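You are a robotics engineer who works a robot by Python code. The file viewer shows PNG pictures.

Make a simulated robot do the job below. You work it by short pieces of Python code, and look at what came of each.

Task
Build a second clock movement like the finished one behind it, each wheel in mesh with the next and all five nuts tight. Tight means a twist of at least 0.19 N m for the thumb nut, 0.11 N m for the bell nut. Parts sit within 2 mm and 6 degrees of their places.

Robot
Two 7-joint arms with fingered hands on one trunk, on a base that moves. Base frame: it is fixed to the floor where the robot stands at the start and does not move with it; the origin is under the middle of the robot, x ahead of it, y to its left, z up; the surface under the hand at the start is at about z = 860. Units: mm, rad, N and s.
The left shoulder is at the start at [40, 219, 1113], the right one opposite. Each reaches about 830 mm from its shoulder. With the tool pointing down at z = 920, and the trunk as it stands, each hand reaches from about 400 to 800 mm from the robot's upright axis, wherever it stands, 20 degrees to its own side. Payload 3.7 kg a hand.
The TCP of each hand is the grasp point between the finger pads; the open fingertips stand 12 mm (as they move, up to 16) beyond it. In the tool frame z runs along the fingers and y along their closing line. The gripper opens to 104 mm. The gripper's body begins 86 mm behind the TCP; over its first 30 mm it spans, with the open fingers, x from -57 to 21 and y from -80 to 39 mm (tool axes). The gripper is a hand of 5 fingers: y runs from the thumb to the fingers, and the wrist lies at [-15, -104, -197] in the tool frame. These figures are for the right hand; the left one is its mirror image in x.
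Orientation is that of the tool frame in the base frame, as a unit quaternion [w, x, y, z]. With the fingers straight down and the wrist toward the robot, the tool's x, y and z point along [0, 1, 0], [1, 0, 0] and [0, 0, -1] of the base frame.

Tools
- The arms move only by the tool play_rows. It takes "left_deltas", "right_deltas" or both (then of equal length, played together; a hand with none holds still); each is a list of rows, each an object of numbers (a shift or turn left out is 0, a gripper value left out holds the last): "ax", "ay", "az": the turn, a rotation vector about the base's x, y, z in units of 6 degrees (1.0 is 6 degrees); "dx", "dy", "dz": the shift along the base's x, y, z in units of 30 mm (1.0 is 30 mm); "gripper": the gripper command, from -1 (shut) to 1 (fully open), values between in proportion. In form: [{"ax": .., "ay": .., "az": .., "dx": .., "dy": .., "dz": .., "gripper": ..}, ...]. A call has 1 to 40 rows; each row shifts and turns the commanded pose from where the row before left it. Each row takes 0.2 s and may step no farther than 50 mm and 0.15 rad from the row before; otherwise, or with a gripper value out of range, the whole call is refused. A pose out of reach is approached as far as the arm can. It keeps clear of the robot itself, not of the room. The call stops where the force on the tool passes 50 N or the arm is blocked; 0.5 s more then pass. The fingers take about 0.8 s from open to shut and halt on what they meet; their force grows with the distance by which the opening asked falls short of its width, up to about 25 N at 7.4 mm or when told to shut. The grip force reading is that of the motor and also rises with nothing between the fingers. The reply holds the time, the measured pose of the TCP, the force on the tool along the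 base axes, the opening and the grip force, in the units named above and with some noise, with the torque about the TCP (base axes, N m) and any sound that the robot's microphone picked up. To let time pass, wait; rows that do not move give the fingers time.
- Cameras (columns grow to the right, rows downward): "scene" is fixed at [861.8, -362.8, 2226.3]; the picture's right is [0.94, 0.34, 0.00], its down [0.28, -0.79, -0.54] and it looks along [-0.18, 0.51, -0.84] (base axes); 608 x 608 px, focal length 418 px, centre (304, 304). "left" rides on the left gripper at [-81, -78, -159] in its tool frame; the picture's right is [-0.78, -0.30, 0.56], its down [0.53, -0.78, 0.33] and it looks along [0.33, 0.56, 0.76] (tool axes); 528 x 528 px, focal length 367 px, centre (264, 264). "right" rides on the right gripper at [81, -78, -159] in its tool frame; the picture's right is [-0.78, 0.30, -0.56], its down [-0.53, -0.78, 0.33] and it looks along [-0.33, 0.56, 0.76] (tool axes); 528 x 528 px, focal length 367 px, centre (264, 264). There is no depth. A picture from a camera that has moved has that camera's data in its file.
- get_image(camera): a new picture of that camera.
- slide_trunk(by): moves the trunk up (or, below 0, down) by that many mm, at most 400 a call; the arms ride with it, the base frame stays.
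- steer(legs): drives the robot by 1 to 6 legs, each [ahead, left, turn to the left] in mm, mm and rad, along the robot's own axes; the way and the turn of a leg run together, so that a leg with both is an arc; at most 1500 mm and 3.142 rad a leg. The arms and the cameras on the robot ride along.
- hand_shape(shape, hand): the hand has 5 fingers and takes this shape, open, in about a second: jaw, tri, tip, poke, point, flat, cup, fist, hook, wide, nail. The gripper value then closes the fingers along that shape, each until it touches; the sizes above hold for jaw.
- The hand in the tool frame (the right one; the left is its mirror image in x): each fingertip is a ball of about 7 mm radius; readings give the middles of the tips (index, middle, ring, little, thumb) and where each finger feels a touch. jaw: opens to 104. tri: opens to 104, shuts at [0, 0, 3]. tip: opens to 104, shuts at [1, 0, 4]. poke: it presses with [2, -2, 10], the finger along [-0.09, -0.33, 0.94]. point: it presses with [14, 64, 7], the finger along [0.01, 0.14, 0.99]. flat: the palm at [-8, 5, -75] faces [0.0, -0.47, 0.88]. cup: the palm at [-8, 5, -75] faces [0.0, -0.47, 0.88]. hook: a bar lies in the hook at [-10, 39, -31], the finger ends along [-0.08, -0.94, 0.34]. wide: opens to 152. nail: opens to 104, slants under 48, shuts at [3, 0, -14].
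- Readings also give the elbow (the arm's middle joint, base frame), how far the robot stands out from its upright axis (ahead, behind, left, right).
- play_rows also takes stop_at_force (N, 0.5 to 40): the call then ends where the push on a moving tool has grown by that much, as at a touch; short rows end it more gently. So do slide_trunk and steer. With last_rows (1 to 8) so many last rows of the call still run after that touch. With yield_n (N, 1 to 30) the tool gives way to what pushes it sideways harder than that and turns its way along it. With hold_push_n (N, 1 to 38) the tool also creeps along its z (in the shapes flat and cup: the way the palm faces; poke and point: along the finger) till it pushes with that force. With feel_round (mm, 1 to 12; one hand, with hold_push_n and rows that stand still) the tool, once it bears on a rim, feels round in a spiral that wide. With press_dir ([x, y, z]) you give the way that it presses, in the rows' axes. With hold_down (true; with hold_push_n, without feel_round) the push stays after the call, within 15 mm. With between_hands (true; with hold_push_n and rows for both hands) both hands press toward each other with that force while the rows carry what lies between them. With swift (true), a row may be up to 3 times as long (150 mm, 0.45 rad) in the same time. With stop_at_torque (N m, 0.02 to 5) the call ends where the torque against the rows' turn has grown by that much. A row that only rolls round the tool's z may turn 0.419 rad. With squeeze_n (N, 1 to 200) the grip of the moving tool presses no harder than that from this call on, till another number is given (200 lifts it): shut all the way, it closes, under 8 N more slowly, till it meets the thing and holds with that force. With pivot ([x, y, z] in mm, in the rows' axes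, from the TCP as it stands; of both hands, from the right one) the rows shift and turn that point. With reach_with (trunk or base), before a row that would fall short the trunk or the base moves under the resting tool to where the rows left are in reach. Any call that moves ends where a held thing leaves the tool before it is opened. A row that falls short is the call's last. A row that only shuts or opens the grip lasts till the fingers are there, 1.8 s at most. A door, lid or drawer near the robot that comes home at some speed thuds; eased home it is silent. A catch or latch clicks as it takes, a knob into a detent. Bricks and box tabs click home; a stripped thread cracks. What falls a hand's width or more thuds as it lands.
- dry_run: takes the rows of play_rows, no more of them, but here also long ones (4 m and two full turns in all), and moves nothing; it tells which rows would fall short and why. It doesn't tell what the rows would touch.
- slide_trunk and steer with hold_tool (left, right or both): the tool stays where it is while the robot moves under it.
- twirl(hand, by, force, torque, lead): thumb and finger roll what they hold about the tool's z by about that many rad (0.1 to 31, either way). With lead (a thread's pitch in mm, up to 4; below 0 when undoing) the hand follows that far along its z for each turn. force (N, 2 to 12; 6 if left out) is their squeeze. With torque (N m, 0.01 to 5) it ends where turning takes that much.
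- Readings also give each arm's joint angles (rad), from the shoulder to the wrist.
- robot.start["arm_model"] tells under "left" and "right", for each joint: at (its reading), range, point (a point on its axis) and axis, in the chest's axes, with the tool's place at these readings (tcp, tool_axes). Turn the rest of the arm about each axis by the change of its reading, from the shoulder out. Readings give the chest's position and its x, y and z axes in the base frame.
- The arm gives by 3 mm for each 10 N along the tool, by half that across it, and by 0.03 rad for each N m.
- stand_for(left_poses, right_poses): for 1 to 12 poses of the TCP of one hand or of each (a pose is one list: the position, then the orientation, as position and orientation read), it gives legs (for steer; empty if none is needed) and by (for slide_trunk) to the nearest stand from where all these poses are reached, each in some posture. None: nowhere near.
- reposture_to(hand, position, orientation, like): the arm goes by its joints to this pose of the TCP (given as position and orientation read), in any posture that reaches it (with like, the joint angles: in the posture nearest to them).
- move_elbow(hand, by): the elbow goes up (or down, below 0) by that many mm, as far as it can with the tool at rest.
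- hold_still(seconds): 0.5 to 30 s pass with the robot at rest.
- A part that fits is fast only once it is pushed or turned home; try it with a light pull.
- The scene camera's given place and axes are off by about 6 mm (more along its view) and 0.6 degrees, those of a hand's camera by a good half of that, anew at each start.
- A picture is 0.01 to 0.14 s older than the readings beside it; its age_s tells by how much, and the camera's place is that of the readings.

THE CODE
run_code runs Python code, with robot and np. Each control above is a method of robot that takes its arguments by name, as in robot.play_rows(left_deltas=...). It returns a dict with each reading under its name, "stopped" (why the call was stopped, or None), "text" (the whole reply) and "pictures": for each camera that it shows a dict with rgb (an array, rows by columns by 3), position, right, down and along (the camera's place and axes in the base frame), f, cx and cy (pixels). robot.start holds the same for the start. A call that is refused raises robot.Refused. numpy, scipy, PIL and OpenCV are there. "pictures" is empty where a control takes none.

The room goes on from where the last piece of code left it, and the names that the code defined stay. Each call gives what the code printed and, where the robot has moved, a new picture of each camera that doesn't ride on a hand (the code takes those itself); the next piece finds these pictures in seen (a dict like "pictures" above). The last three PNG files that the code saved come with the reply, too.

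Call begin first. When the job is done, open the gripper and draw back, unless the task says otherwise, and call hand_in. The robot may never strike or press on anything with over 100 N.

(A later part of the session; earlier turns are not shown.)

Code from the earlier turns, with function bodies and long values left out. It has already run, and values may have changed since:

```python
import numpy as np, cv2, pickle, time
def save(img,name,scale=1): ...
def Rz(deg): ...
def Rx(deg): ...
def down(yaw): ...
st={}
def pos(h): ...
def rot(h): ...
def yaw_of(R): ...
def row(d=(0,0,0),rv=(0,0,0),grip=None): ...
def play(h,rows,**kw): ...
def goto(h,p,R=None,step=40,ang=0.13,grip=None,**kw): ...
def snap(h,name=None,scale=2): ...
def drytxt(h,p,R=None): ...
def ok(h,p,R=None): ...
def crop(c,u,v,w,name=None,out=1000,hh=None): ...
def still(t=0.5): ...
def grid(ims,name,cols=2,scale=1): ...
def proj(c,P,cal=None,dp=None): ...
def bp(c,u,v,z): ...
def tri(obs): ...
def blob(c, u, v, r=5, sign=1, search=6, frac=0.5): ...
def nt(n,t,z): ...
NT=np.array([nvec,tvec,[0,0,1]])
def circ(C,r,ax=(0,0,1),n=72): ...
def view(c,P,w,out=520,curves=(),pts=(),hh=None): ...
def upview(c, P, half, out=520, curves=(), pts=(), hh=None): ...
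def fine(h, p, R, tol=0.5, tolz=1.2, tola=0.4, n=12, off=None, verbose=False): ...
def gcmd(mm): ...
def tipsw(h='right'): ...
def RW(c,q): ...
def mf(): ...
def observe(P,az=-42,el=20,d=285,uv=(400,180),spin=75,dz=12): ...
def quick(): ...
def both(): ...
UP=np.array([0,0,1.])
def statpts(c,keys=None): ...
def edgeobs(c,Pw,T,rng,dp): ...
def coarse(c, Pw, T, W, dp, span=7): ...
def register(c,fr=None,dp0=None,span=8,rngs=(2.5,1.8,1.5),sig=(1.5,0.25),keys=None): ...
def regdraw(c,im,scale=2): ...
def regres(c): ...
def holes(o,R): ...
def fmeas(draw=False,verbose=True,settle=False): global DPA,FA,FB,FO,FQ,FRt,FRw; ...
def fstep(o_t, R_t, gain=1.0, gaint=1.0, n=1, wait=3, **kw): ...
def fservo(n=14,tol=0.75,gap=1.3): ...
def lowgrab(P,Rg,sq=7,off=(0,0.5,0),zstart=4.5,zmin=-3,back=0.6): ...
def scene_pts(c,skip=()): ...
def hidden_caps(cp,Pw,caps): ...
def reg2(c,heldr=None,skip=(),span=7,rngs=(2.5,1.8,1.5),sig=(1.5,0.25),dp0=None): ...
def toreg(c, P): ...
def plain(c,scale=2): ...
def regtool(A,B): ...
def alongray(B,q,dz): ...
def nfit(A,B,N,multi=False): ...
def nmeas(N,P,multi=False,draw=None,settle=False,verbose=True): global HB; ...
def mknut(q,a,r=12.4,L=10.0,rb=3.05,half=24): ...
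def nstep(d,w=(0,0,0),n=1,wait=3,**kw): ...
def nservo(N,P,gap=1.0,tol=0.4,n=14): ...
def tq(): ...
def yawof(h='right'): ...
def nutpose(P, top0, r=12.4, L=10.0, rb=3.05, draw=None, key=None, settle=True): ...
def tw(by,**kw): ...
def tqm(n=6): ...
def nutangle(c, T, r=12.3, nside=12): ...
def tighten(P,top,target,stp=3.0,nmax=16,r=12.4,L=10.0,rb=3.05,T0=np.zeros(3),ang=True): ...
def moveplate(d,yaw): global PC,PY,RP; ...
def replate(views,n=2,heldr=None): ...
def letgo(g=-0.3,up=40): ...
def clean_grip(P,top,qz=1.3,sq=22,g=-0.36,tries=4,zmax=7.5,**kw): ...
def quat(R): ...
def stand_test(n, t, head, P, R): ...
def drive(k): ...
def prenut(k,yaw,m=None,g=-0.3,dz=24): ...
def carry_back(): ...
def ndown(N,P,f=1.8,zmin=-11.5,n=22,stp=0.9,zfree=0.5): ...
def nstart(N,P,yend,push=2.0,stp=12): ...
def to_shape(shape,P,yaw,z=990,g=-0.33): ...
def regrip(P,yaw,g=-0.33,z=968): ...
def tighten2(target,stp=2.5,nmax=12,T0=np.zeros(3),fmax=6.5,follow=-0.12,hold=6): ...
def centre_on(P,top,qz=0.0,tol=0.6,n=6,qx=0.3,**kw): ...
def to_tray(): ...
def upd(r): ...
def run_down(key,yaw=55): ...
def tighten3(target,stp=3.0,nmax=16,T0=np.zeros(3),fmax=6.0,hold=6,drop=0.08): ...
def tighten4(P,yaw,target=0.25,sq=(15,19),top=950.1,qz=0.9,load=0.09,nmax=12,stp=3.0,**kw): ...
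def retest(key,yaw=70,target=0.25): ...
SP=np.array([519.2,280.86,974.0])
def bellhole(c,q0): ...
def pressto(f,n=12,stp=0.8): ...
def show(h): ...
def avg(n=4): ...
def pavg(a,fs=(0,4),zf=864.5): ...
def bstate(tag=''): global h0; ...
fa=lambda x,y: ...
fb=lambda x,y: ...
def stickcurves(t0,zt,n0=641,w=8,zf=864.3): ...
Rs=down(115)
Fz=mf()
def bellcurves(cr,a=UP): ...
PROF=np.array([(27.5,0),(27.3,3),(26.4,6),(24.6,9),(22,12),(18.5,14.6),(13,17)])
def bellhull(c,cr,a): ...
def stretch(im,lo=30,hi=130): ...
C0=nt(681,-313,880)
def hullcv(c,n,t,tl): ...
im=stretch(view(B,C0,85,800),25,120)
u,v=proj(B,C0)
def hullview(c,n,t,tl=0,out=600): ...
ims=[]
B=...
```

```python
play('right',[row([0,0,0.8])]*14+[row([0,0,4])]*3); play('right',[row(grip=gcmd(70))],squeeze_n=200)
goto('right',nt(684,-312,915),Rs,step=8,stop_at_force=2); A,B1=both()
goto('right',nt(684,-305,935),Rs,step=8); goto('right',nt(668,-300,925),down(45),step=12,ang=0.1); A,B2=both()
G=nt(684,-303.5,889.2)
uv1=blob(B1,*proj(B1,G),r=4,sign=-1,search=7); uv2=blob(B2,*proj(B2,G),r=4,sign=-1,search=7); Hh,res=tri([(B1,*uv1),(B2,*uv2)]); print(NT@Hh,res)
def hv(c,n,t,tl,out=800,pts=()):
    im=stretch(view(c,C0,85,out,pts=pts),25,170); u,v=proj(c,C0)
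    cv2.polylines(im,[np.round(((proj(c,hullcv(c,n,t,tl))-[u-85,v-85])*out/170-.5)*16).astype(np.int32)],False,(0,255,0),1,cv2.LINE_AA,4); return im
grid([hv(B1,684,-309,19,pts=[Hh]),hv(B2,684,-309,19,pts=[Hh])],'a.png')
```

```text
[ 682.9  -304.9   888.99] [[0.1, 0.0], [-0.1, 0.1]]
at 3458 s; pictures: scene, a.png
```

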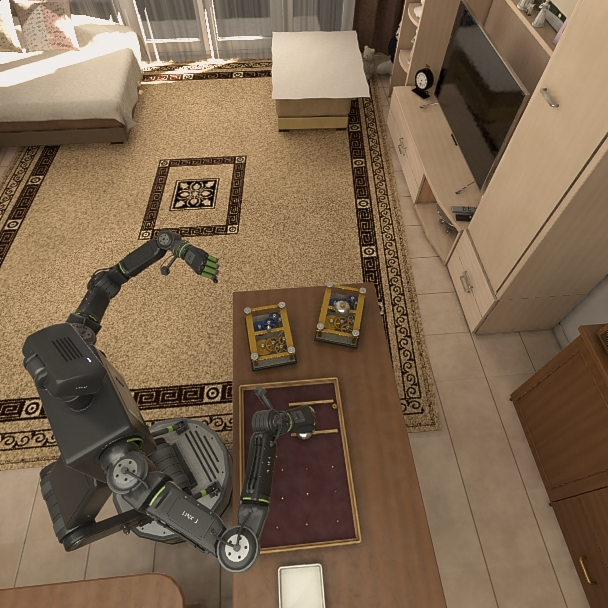

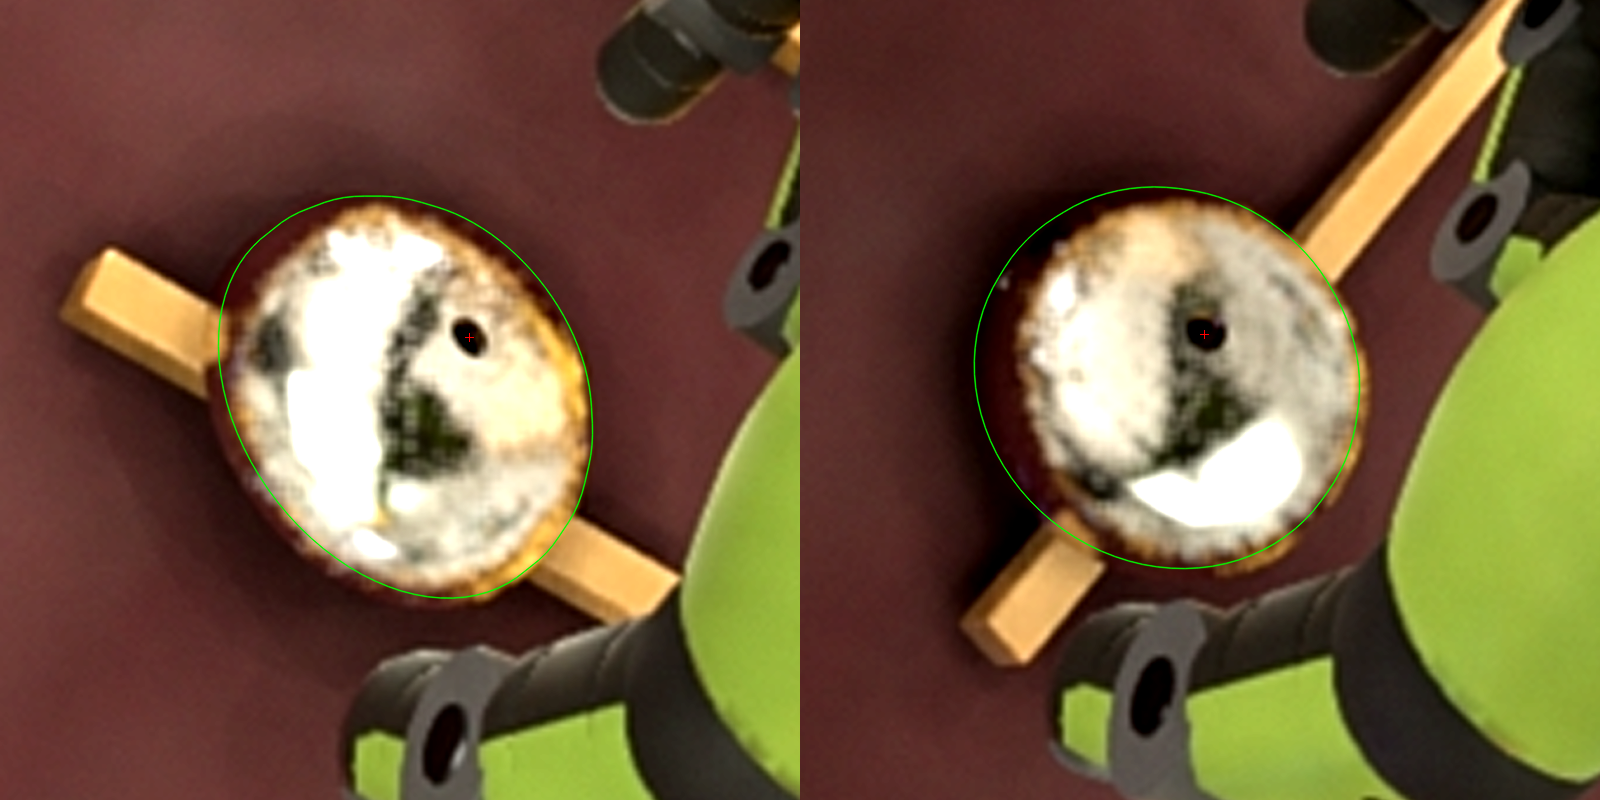

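```python
tl=np.radians(19.5); aB=nt(0,np.sin(tl),np.cos(tl)); e1=nt(1,0,0); e2=np.cross(aB,e1); crB=Hh-17*aB; ph=np.radians(23)
yv=np.cos(ph)*e1+np.sin(ph)*e2; xv=np.cross(UP,yv); xv/=np.linalg.norm(xv); zv=np.cross(xv,yv); Ro=np.array([xv,yv,zv]).T; print(Ro,np.linalg.det(Ro),yaw_of(Ro))
Ro=Ro@Rx(1.0)   # the thumb tip is 1 mm shorter
print((Ro@np.array([[0,33,4.1],[0,-34,3.0]]).T).T@aB)
def tcp_for(h): return crB+h*aB-Ro@[0,-0.6,3.55]
print(drytxt('right',tcp_for(5),Ro))
play('right',[row(grip=gcmd(59))]); goto('right',tcp_for(40),Ro,step=10,ang=0.08); fine('right',tcp_for(28),Ro,tol=0.6); still(); Fz=mf()
c=snap('right'); hh=blob(c,*proj(c,Hh),r=4,sign=-1,search=6); print(NT@bp(c,*hh,Hh[2]))
goto('right',tcp_for(9),Ro,step=3,stop_at_force=2); fine('right',tcp_for(8),Ro,tol=0.6,n=4); A,B=both(); print(mf()-Fz,NT@tipsw()[0],NT@tipsw()[1]); hh=blob(B,*proj(B,Hh),r=4,sign=-1,search=6); print(NT@bp(B,*hh,Hh[2]))
save(view(B,C0,120,900),'a.png')
```

```text
[[-0.73  0.68 -0.09]
 [ 0.68  0.72 -0.1 ]
 [ 0.   -0.13 -0.99]] 0.9999999999999998 46.80771044500962
[-4.45 -2.29]
every row is in reach
[ 682.44 -305.51  888.99]
[-0.1  -0.05  0.54] [ 717.61 -294.3   874.82] [ 648.47 -321.41  886.67]
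[ 682.15 -305.65  888.99]
at 3470 s; pictures: scene, a.png
```

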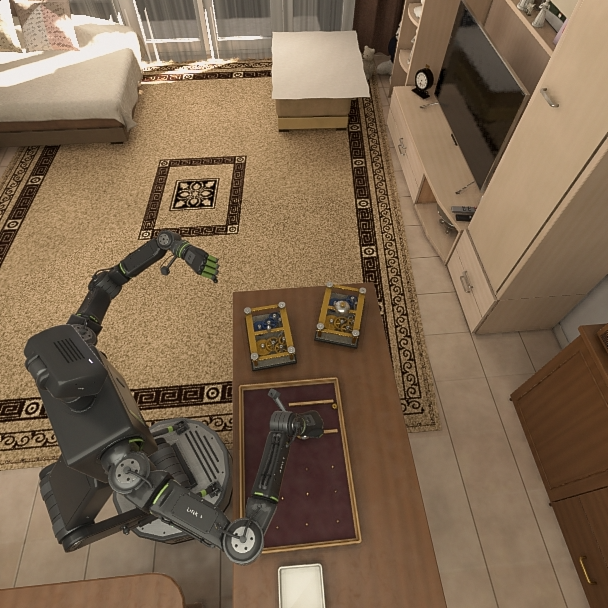

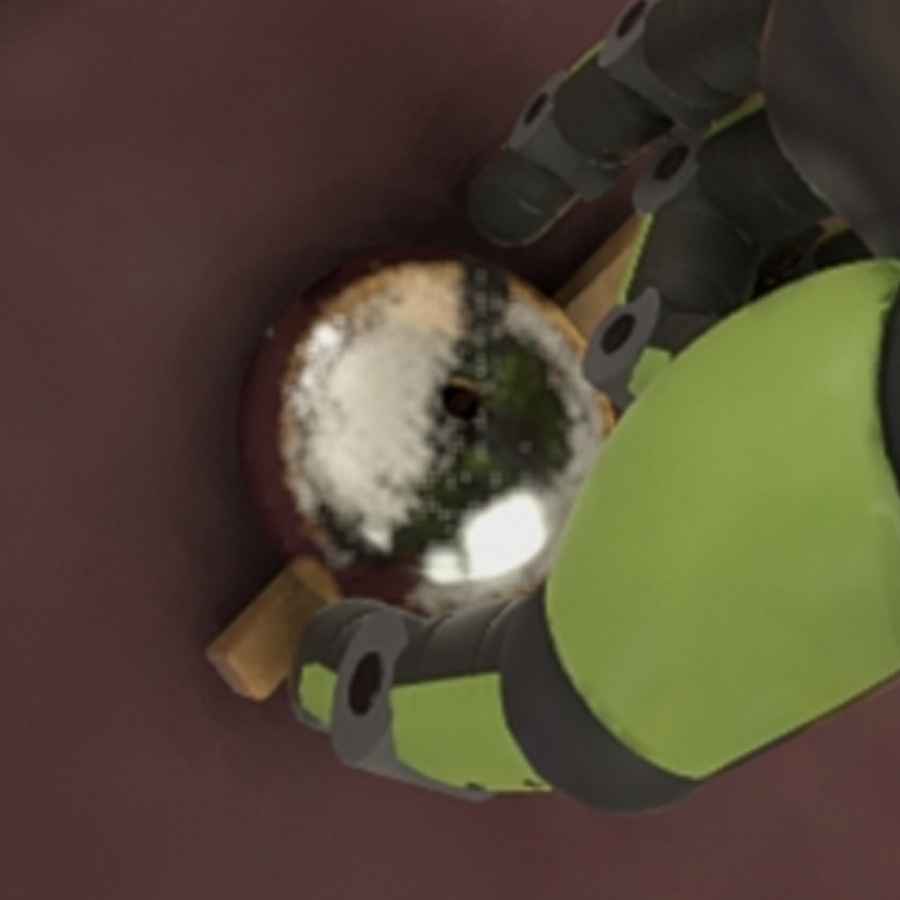

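```python
Ro=Ro@Rx(-2.3); crB=crB+nt(-0.5,-0.5,0)
fine('right',tcp_for(7.5),Ro,tol=0.6,n=5); still(); Fz2=mf(); print(Fz2-Fz)
def hh_():
    w=tipsw(); return [(round(float((p-crB)@aB),1),(NT@p).round(1).tolist()) for p in w]
for i in range(8):
    hcur=(pos('right')-tcp_for(0))@aB; e=tcp_for(hcur)-pos('right')
    play('right',[row(0.4*e-0.7*aB),row(),row(),row()]); F=mf()-Fz2; print(hh_(),F,st['right_touch'])
    if F[2]>0.9 or (pos('right')-tcp_for(0))@aB<3.3: break
play('right',[row([0,0,0.3]),row(grip=-1),row(),row(),row()],squeeze_n=7); print(hh_(),mf()-Fz2,st['right_touch'],st['right_finger_gap'],st['right_finger_force'])
A,B=quick(); hh=blob(B,*proj(B,Hh),r=4,sign=-1,search=6); print(hh,NT@bp(B,*hh,Hh[2])); h0=hh
save(view(B,C0,120,900),'a.png')
```

```text
[-0.44 -0.19  0.34]
[(7.7, [715.9, -295.7, 875.7]), (6.7, [646.4, -323.1, 884.3])] [ 0.04 -0.19 -0.06] [[-0.1, 25.1, -11.0], None, None, None, [0.2, -26.1, -5.6]]
[(6.8, [717.6, -295.0, 874.5]), (5.8, [648.1, -322.3, 883.1])] [-0.04  0.12  0.28] [[-0.1, 25.1, -11.0], None, None, None, [0.2, -26.1, -5.6]]
[(7.0, [719.0, -295.6, 875.0]), (6.1, [649.5, -323.0, 883.6])] [ 0.29 -0.13  0.31] [[-0.1, 25.1, -11.0], None, None, None, [0.2, -26.1, -5.6]]
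[(5.8, [718.7, -295.3, 873.6]), (4.9, [649.2, -322.7, 882.2])] [ 0.4  -0.12  0.2 ] [[-0.1, 25.1, -11.0], None, None, None, [0.2, -26.1, -5.6]]
[(4.9, [716.5, -296.7, 873.1]), (3.9, [646.9, -323.9, 881.7])] [0.08 0.04 1.31] [[3.6, 40.0, 12.6], None, None, None, None]
[(4.3, [709.4, -299.1, 873.3]), (4.2, [650.9, -323.4, 881.8])] [-0.11 -0.36  0.61] [[1.0, 24.9, 4.6], None, None, None, [-0.9, -28.7, 3.9]] 47.2 6.7
[268.83 324.15] [ 681.88 -305.75  888.99]
at 3481 s; pictures: scene, a.png
```

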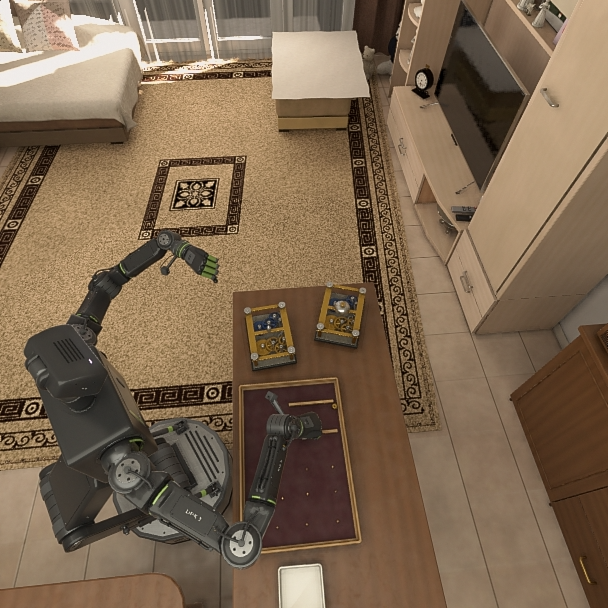

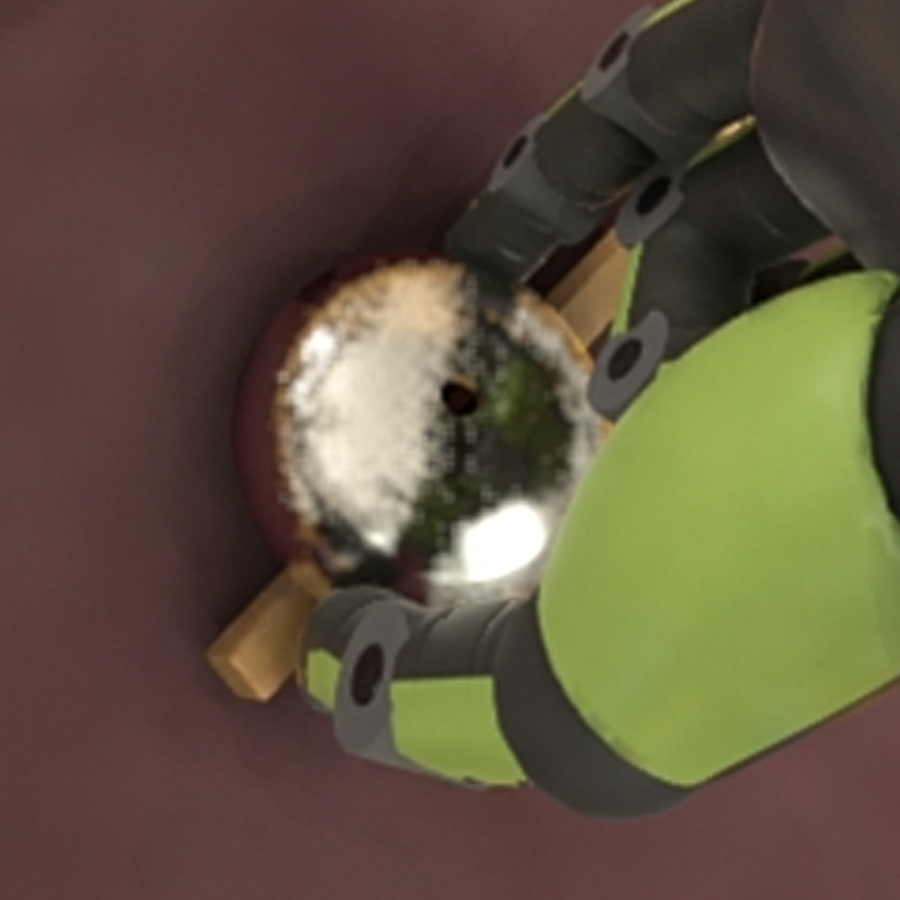

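```python
Fz=Fz2+[0,0,0]; Rgrab=rot('right'); qB=Rgrab.T@(crB-pos('right')); aT=Rgrab.T@aB; print(qB,aT)
play('right',[row([0,0,1])]*7+[row()]*3); bstate('lifted'); still(10); c=bstate('waited'); save(crop(c,*h0,120,out=800),'a.png')
```

```text
[-1.23  0.29  7.55] [ 0.31  0.02 -0.95]
lifted [268.93 322.51] [749.7   8.2 887.3] [ 0.29 -0.03 -0.34] 46.9 7.3 [[0.9, 24.7, 4.8], [-1.3, -27.5, 3.6]] [[0.0, 30.6, 4.2], [-0.7, -32.6, 2.5]]
waited [269.17 322.75] [749.7   8.1 887.1] [ 0.15 -0.09 -0.33] 47.0 6.8 [[0.4, 24.7, 4.9], [-0.6, -28.1, 4.4]] [[0.0, 30.6, 4.2], [-0.7, -33.3, 3.5]]
at 3494 s; pictures: scene, a.png
```

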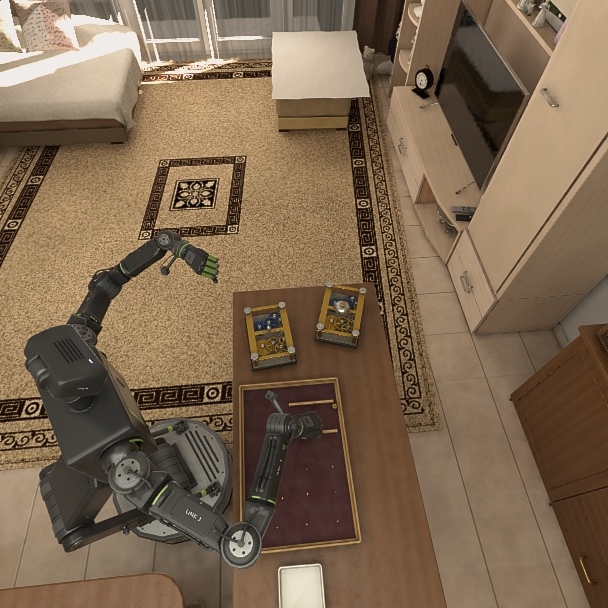

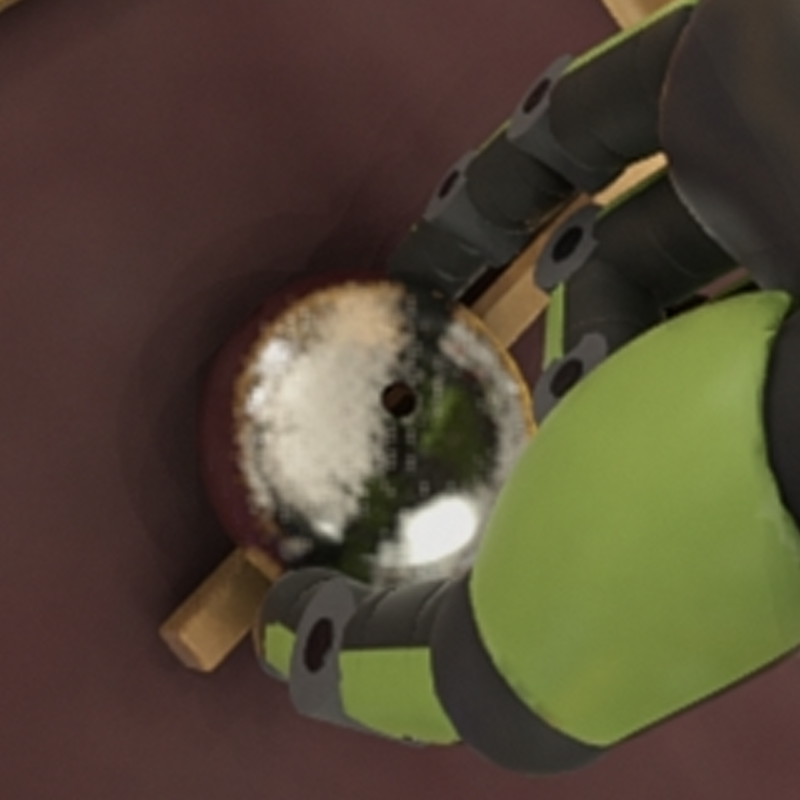

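```python
def Rlevel(aT,yaw):
    y=np.array([0,1.,0]); y=y-aT*(y@aT); y/=np.linalg.norm(y); M=np.array([y,np.cross(aT,y),aT]); return Rz(yaw)@M
Rl=Rlevel(aT,113); print(Rl@aT,yaw_of(Rl)); 
qB=np.array([-1.3,-0.9,7.5])
pt=lambda z:nt(684,-315,z)-Rl@qB
print(drytxt('right',pt(885),Rl),drytxt('right',pt(873),Rl))
assert ok('right',pt(885),Rl)
play('right',[row([0,0,3])]*4); goto('right',pt(892),Rl,step=8,ang=0.05); fine('right',pt(880),Rl,tol=0.6); still(); c=bstate('level'); A,B=quick(); Fb=mf()
cr=RW(B,qB); print(NT@cr)
im=stretch(view(B,C0,110,900,curves=stickcurves(-315,873.7)[:1]+[bellhull(B,cr,UP)],pts=[cr+17*UP]),25,170); save(im,'a.png')
```

```text
[-0. -0.  1.] 113.0
every row is in reach every row is in reach
goto off [ 0.35  3.   -1.45] 0.3425382813453255
level [269.16 323.78] [754.2   4.7 887.1] [-0.19 -0.18 -0.03] 47.1 7.6 [[0.3, 24.5, 4.5], [-0.7, -28.0, 4.3]] [[0.5, 29.0, 3.4], [-0.2, -33.5, 3.8]]
[ 684.18 -315.34  879.58]
at 3509 s; pictures: scene, a.png
```

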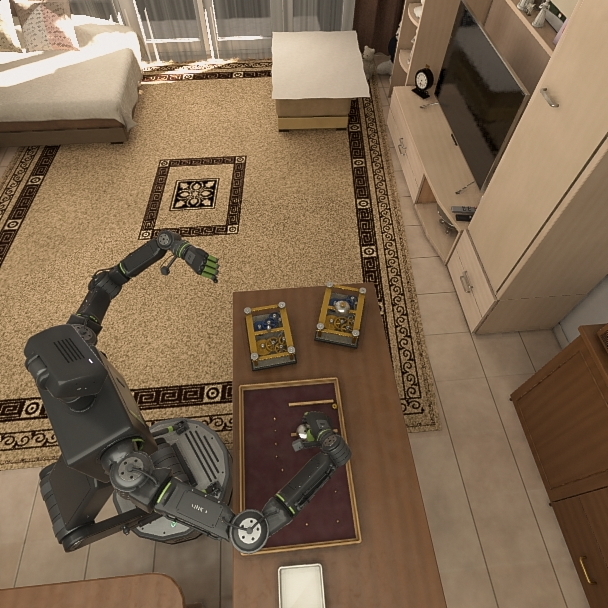

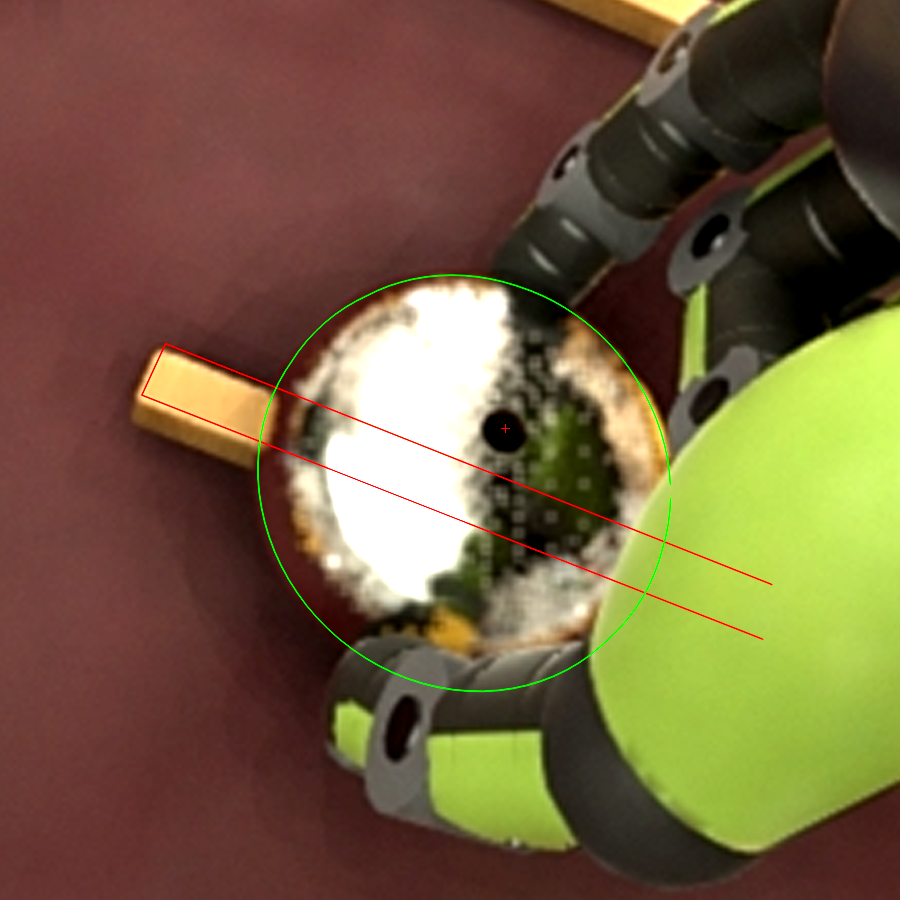

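```python
u=nt(0,1,0); v=nt(1,0,0)
for i in range(2):
    play('right',[row(u*10),row(-u*10),row(-u*10),row(u*10),row(v*10),row(-v*10),row([0,0,12]),row([0,0,-12]),row(),row(),row()]); bstate('moved')
    still(18); c=bstate('waited')
print(pos('left'),st['robot x, y, heading'])
for y in (80,95,113): print(y,drytxt('right',nt(640,-235,1038),Rlevel(aT,y)))
```

```text
moved [268.96 323.9 ] [754.1   3.2 888.7] [ 0.32  0.09 -0.51] 47.1 7.0 [[1.2, 24.8, 4.4], [-1.5, -28.3, 3.9]] [[0.5, 29.0, 3.4], [-0.2, -33.5, 3.8]]
waited [268.52 322.41] [754.3   3.2 888.6] [ 0.11 -0.11 -0.3 ] 46.7 7.4 [[1.0, 24.8, 5.0], [-1.2, -27.2, 4.1]] [[0.1, 30.1, 3.9], [-0.2, -33.5, 3.8]]
moved [269.27 322.64] [752.9   6.4 887.1] [ 0.3   0.03 -0.64] 46.7 6.9 [[0.7, 25.3, 5.1], [-0.9, -26.4, 4.3]] [[0.1, 30.1, 3.9], [-0.2, -33.5, 3.8]]
waited [269.24 322.85] [753.    6.5 887.1] [ 0.08 -0.16 -0.31] 46.6 7.3 [[0.7, 24.7, 4.6], [-1.1, -26.9, 4.1]] [[0.1, 30.1, 3.9], [-0.2, -33.5, 3.8]]
[ 329.6  350.4 1082.3] [201.0, -200.2, 0.951]
80 every row is in reach
95 every row is in reach
113 every row is in reach
at 3550 s; pictures: scene
```

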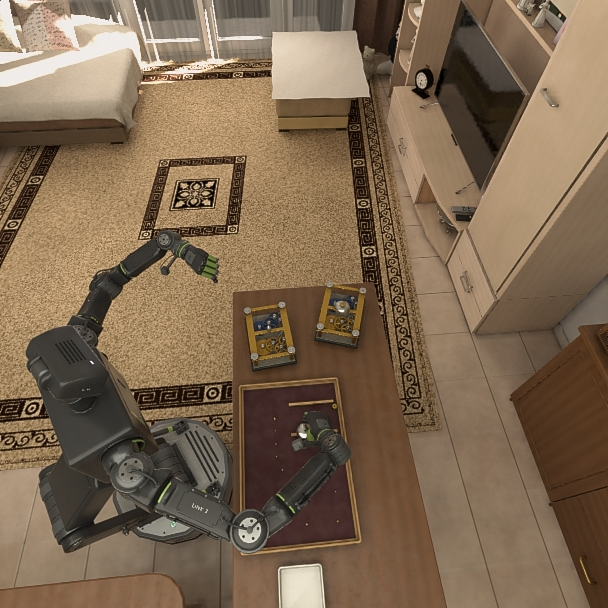

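```python
Rc=Rlevel(aT,80)
goto('right',pos('right')+[0,0,50],step=12); goto('right',pos('right')*[1,1,0]+[0,0,1000],step=15); goto('right',nt(640,-235,1038),Rc,step=20,ang=0.06); still(); bstate('up')
drive('A'); still(); c=bstate('driven'); save(plain(c),'a.png')
for y in (60,70,80,90): print(y,drytxt('right',SP+[0,0,40],Rlevel(aT,y)),drytxt('right',SP+[0,0,-22],Rlevel(aT,y)))
```

```text
up [271.92 317.69] [ 679.7   55.1 1038.7] [-0.01 -0.16 -0.35] 46.2 7.5 [[1.1, 24.4, 5.1], [-1.0, -27.0, 4.1]] [[0.1, 30.1, 3.9], [0.3, -32.4, 2.7]]
[[0.0, 0.0, -0.49999999999999994], [4.989287634344911, 242.02501318851694, 0.0]] None [104.6, 20.8, 0.445] [103.59 -25.35   0.  ]
driven [272.27 317.85] [ 644.8   17.4 1038.6] [ 0.34  0.02 -0.48] 46.3 6.6 [[1.0, 24.5, 4.9], [-2.2, -26.8, 4.2]] [[0.1, 30.1, 3.9], [0.3, -32.4, 2.7]]
60 every row is in reach every row is in reach
70 every row is in reach every row is in reach
80 every row is in reach every row is in reach
90 every row is in reach every row is in reach
at 3560 s; pictures: scene, a.png
```

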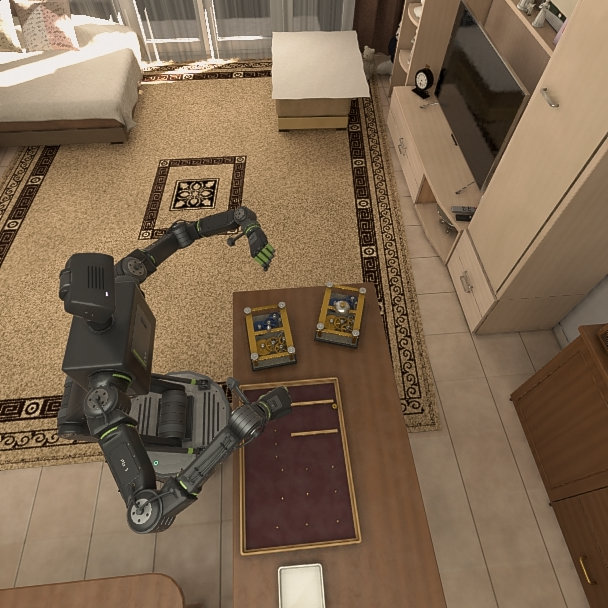

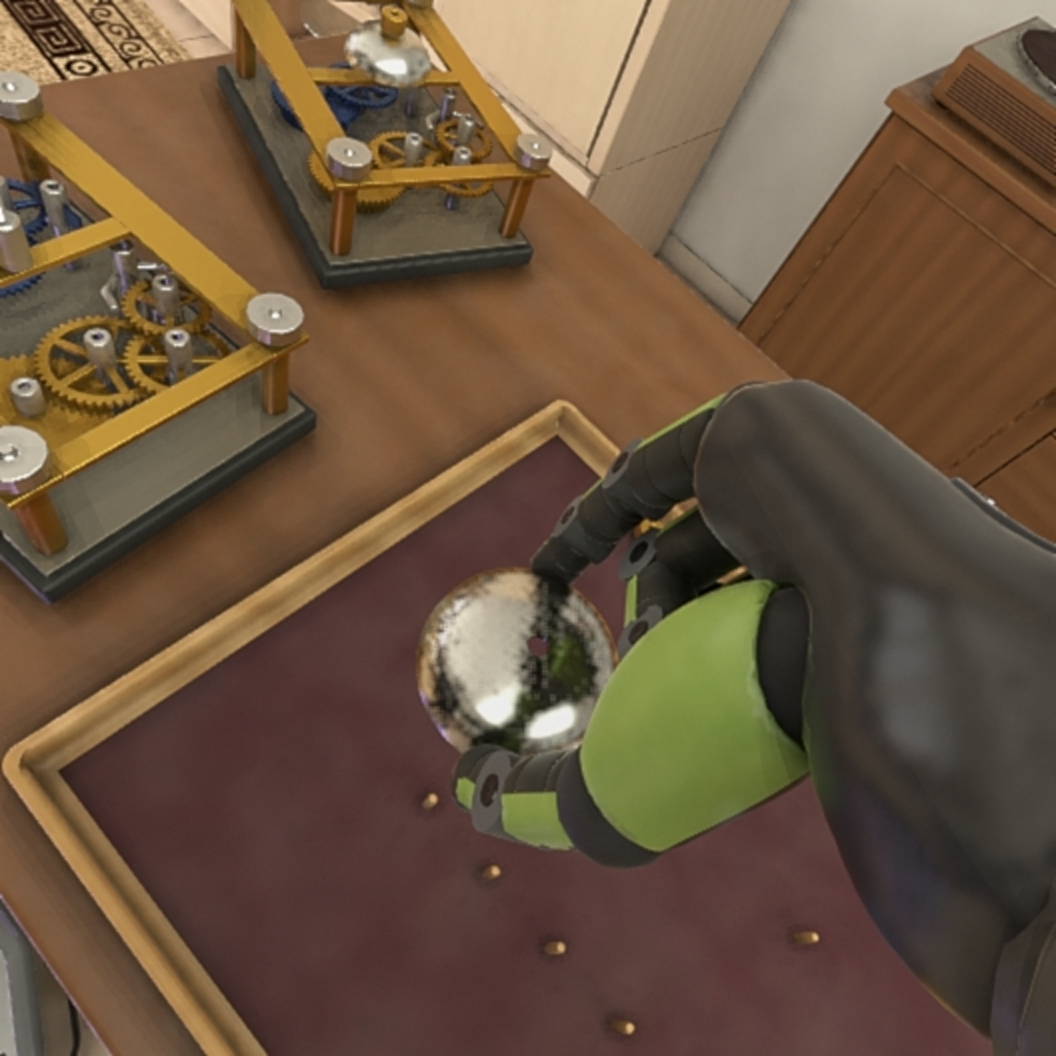

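```python
h0=np.array([269.4,323.0])
observe(SP,az=-45,el=9,d=300,dz=0,spin=75)
Rc=Rlevel(aT,78); pb=lambda z:np.array([SP[0],SP[1],z])-Rc@qB
goto('right',pb(1015),Rc,step=20,ang=0.06); goto('right',pb(986),Rc,step=8,stop_at_force=3); fine('right',pb(983),Rc,tol=0.7,n=5); A,B=both(); F0=mf()
def bellcaps(q,a): return (q+a*5,q+a*5.1,27.5)
hr_=bellcaps(qB,aT); print(reg2(B,hr_),reg2(A,hr_,span=5)); regtool(A,B)
cr=RW(B,qB); ax=B['rR']@aT; print(cr-SP,np.degrees(ax[:2]),st['right_finger_gap'])
save(regdraw(B,plain(B)),'a.png')
save(upview(A,SP+[0,0,5],55,1100,hh=40,curves=[bellhull(A,cr,ax)],pts=[SP]),'b.png'); save(view(B,cr,90,800,curves=[bellhull(B,cr,ax)],pts=[cr+17*ax]),'c.png')
```

```text
observer [ 630.  181. 1034.] minz 993 posts 93 axis 114 every row is in reach
goto off [-3.14 -1.04 -2.27] 0.3770136768173665
goto off [-3.12 -0.07 -0.65] 0.41454586133105337
[ 0.27 -0.13  0.48 -0.18 -0.03  0.13] [-1.29 -1.37  0.34 -0.08 -0.09  0.01]
[-0.9  -0.39  9.83] [0.2  0.04] 46.9
at 3572 s; pictures: scene, a.png, b.png, c.png
```

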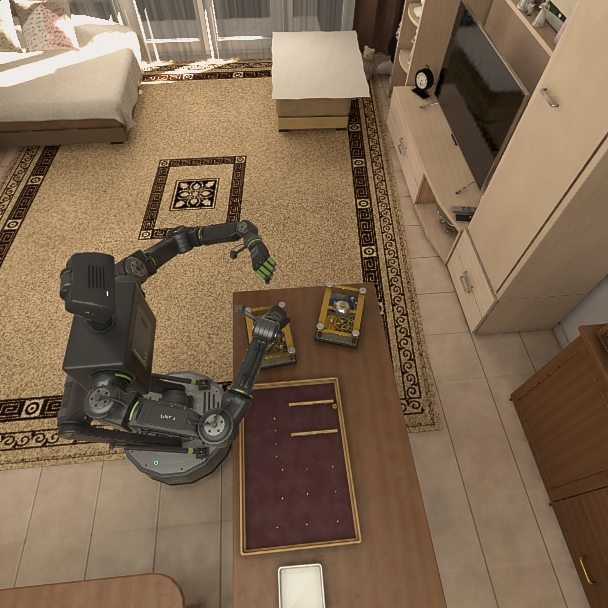

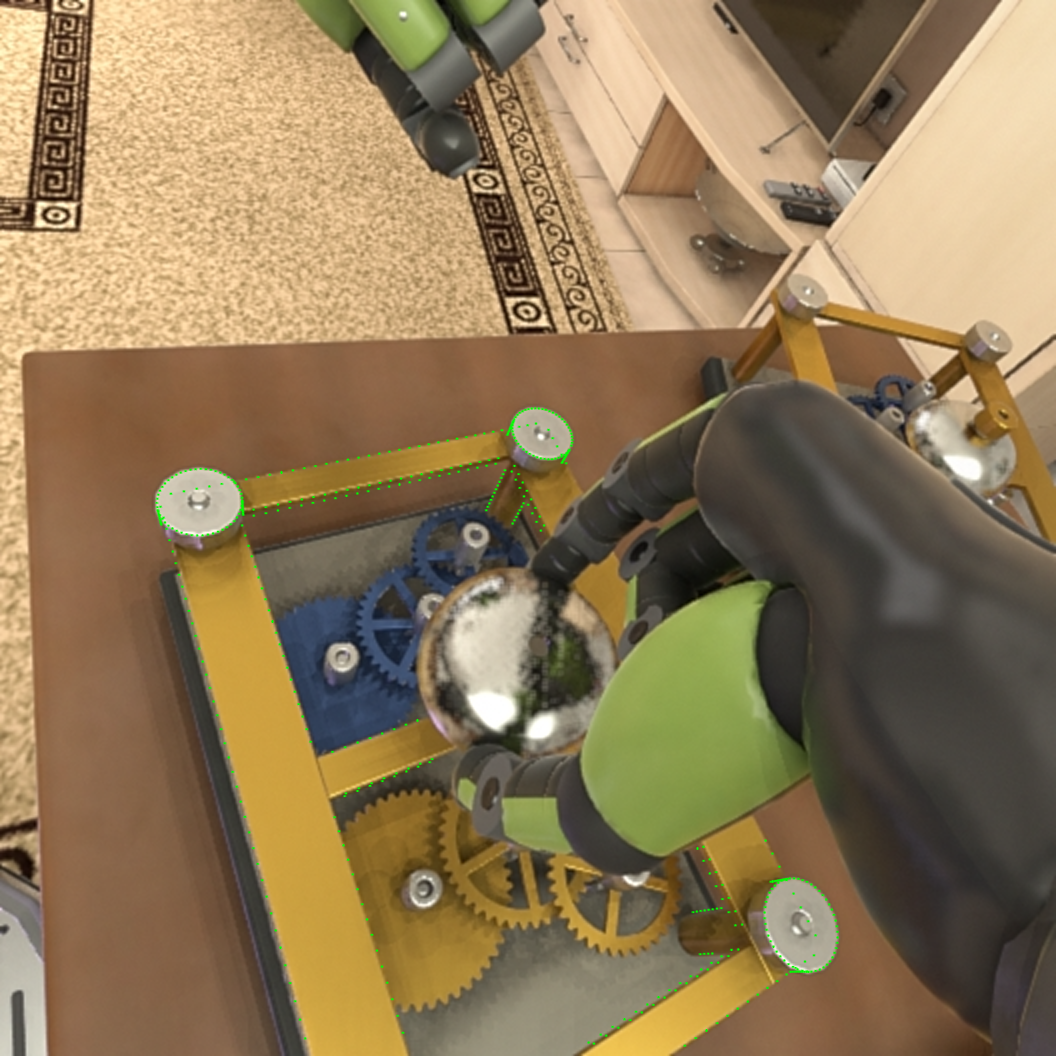

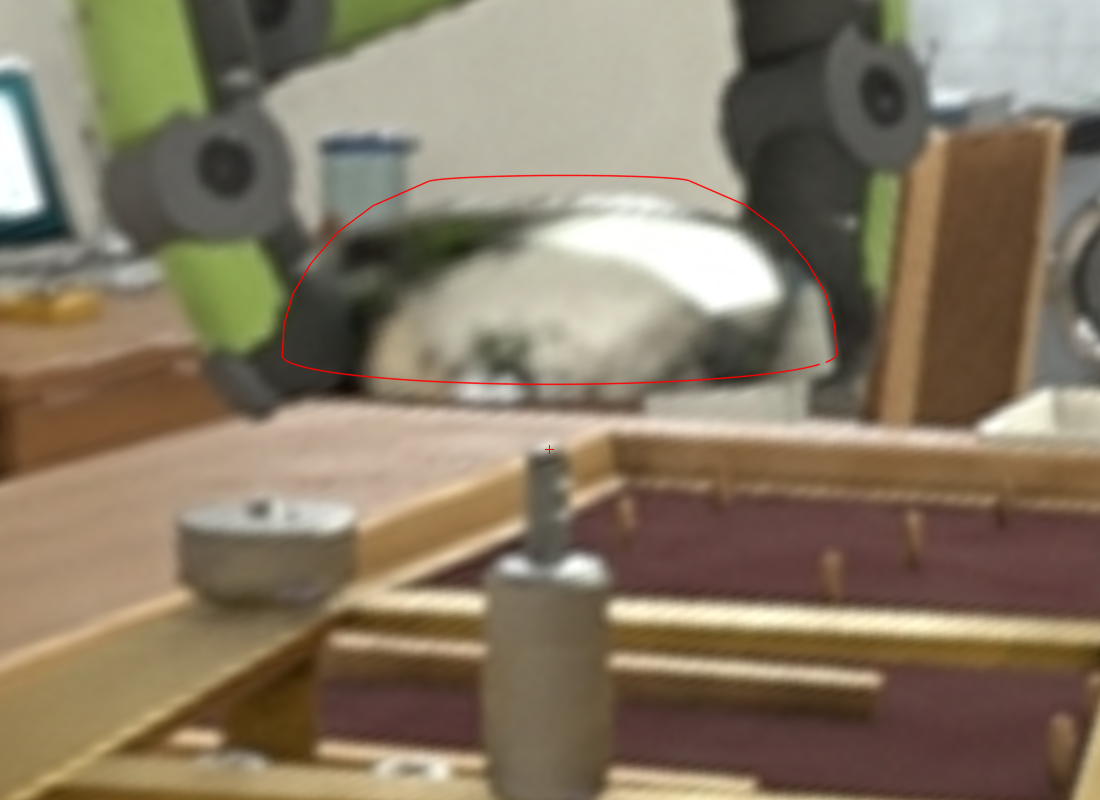

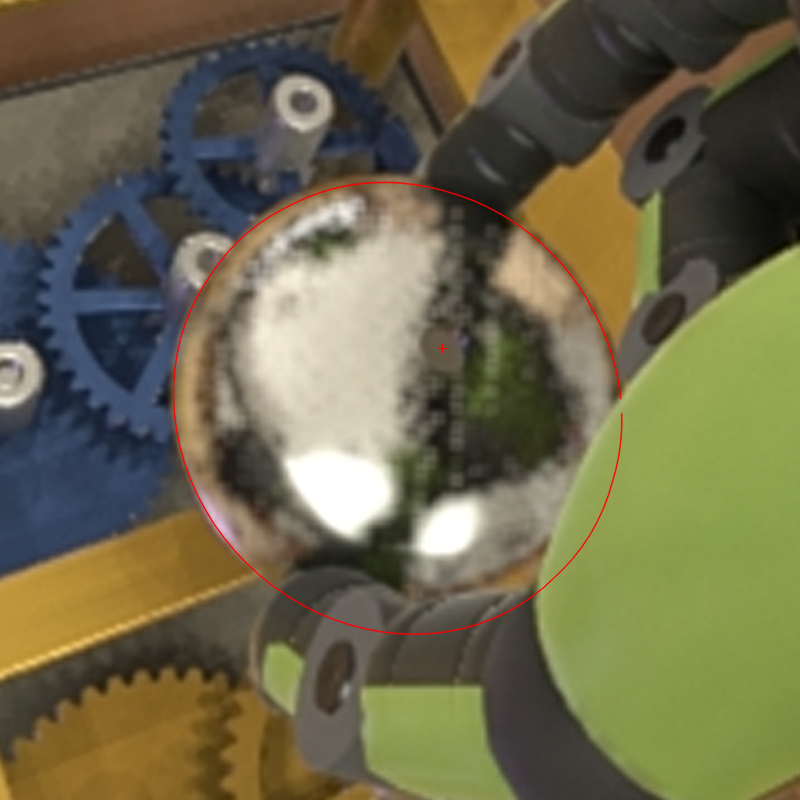

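```python
qH0=qB+17*aT; Hw=bp(B,*h0,RW(B,qH0)[2]-1.8); qH=B['rR'].T@(Hw-B['rp']); qB=qH-17*aT; print(qH,qB,Hw-SP)
def bmeas(draw=False,settle=False):
    global A,B
    if settle: still()
    A,B=quick(); hr_=bellcaps(qB,aT); reg2(B,hr_); reg2(A,hr_,span=5); regtool(A,B)
    H=RW(B,qH); ax=B['rR']@aT; print('hole',H-SP,'F',mf()-F0,'gap',st['right_finger_gap'],st['right_finger_force'])
    if draw: grid([upview(A,SP+[0,0,-8],42,800,curves=[bellhull(A,H-17*ax,ax)],pts=[SP]),view(B,H,32,800,curves=[circ(H,2.65,ax),circ(SP,2.2)])],draw)
    return H-SP
def bservo(z,tol=0.3,n=10):
    for i in range(n):
        e=bmeas(); dz=z-e[2]
        if np.linalg.norm(e[:2])<tol and abs(dz)<0.8: return e
        k=max(1,int(abs(dz)/3)); g=0.9 if np.linalg.norm(e[:2])>2 else 0.6
        r=play('right',[row(np.array([*(-g*e[:2]),dz*(0.9 if abs(dz)>3 else 0.6)])/k)]*k+[row()]*3,stop_at_force=2.5)
    return e
bservo(3.6); bmeas('a.png')
```

```text
[ 3.05  0.29 -7.05] [-2.21 -0.05  9.11] [-0.31  0.41 25.03]
hole [-0.31  0.42 25.01] F [0. 0. 0.] gap 46.9 7.2
hole [0.27 1.86 4.38] F [ 0.05  0.25 -0.09] gap 46.8 7.2
hole [-0.53  1.01  3.97] F [-0.28 -0.12 -0.43] gap 46.8 6.9
hole [-0.17 -0.22  4.47] F [-0.41 -0.18 -0.28] gap 46.8 7.0
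hole [-0.5   0.34  3.87] F [-0.07 -0.23 -0.11] gap 46.8 6.8
hole [0.51 0.27 4.34] F [-0.03 -0.34 -0.03] gap 46.8 7.4
hole [ 0.23 -0.47  4.23] F [-0.5  -0.07 -0.53] gap 46.8 6.9
hole [ 0.66 -0.3   3.5 ] F [-0.13  0.13 -0.02] gap 46.8 7.1
hole [ 0.56 -0.27  3.46] F [-0.34  0.02 -0.07] gap 46.8 6.9
hole [ 0.59 -0.29  3.49] F [-0.41  0.12 -0.21] gap 46.8 7.2
hole [-0.71 -0.08  2.97] F [-0.47 -0.2  -0.37] gap 46.8 7.4
at 3583 s; pictures: scene, a.png
```

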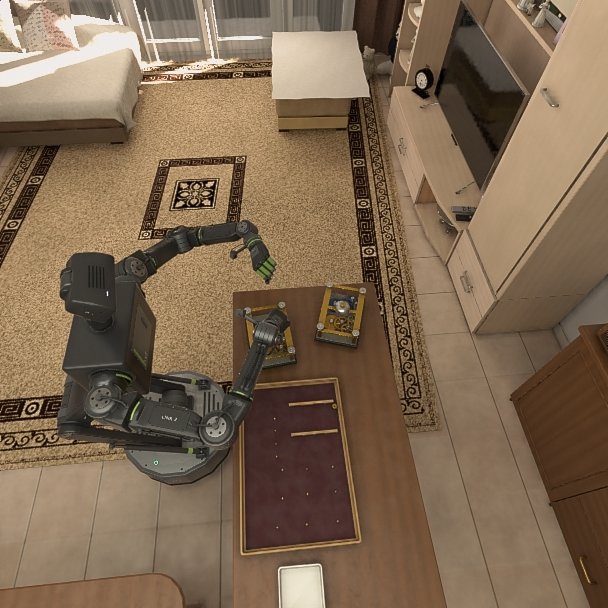

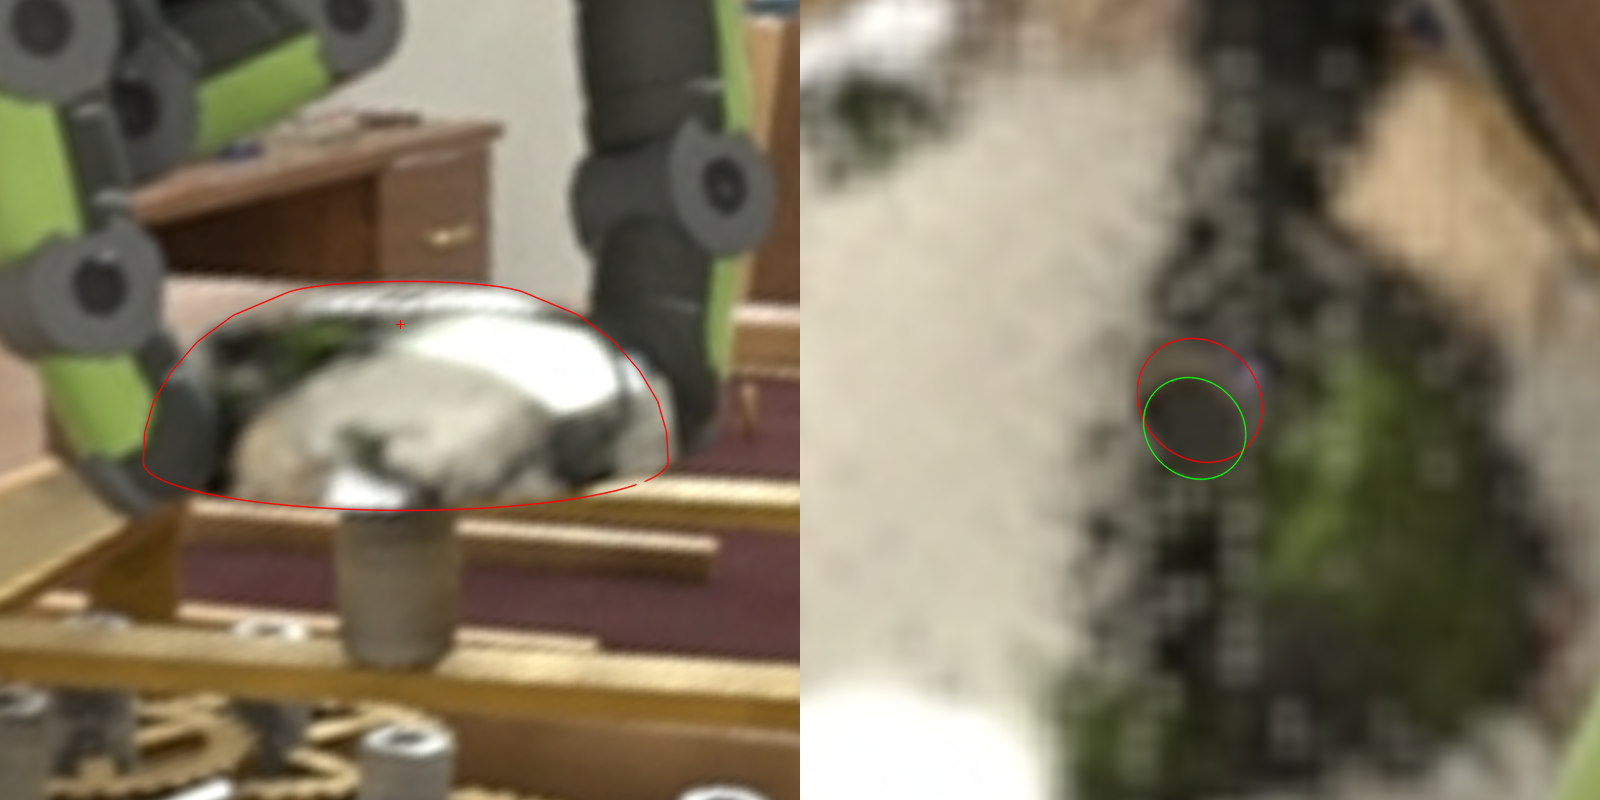

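```python
F0=F0+[-0.25,-0.08,-0.2]
e=np.array([-0.71,-0.08,2.97])
for i in range(22):
    F=mf()-F0; cor=-0.5*e[:2] if e[2]>0 else np.clip(0.3*F[:2],-.5,.5)-0.15*e[:2]
    play('right',[row([*cor,-0.7 if e[2]>-1 else -1.0]),row(),row(),row()]); e=bmeas()
    if (mf()-F0)[2]>1.3 or e[2]<-11.5: break
bmeas('a.png')
```

```text
hole [-0.17  0.57  2.99] F [-0.27 -0.05 -0.09] gap 46.8 6.7
hole [-1.14 -0.21  2.11] F [ 0.51 -0.05 -0.2 ] gap 46.8 7.0
hole [-0.97 -0.35  2.  ] F [0.09 0.59 0.81] gap 44.8 6.9
hole [0.41 0.25 1.01] F [-0.39  0.02  0.05] gap 45.0 7.0
hole [ 0.18 -0.28  0.08] F [-0.22 -0.28  0.  ] gap 43.3 7.2
hole [ 0.24 -0.56 -0.79] F [ 0.37  0.81 -0.17] gap 43.3 7.5
hole [0.48 0.43 0.21] F [-0.36 -1.22  2.59] gap 36.1 5.1
hole [0.49 0.44 0.2 ] F [-0.36 -1.22  2.59] gap 36.1 5.1
at 3590 s; pictures: scene, a.png
```

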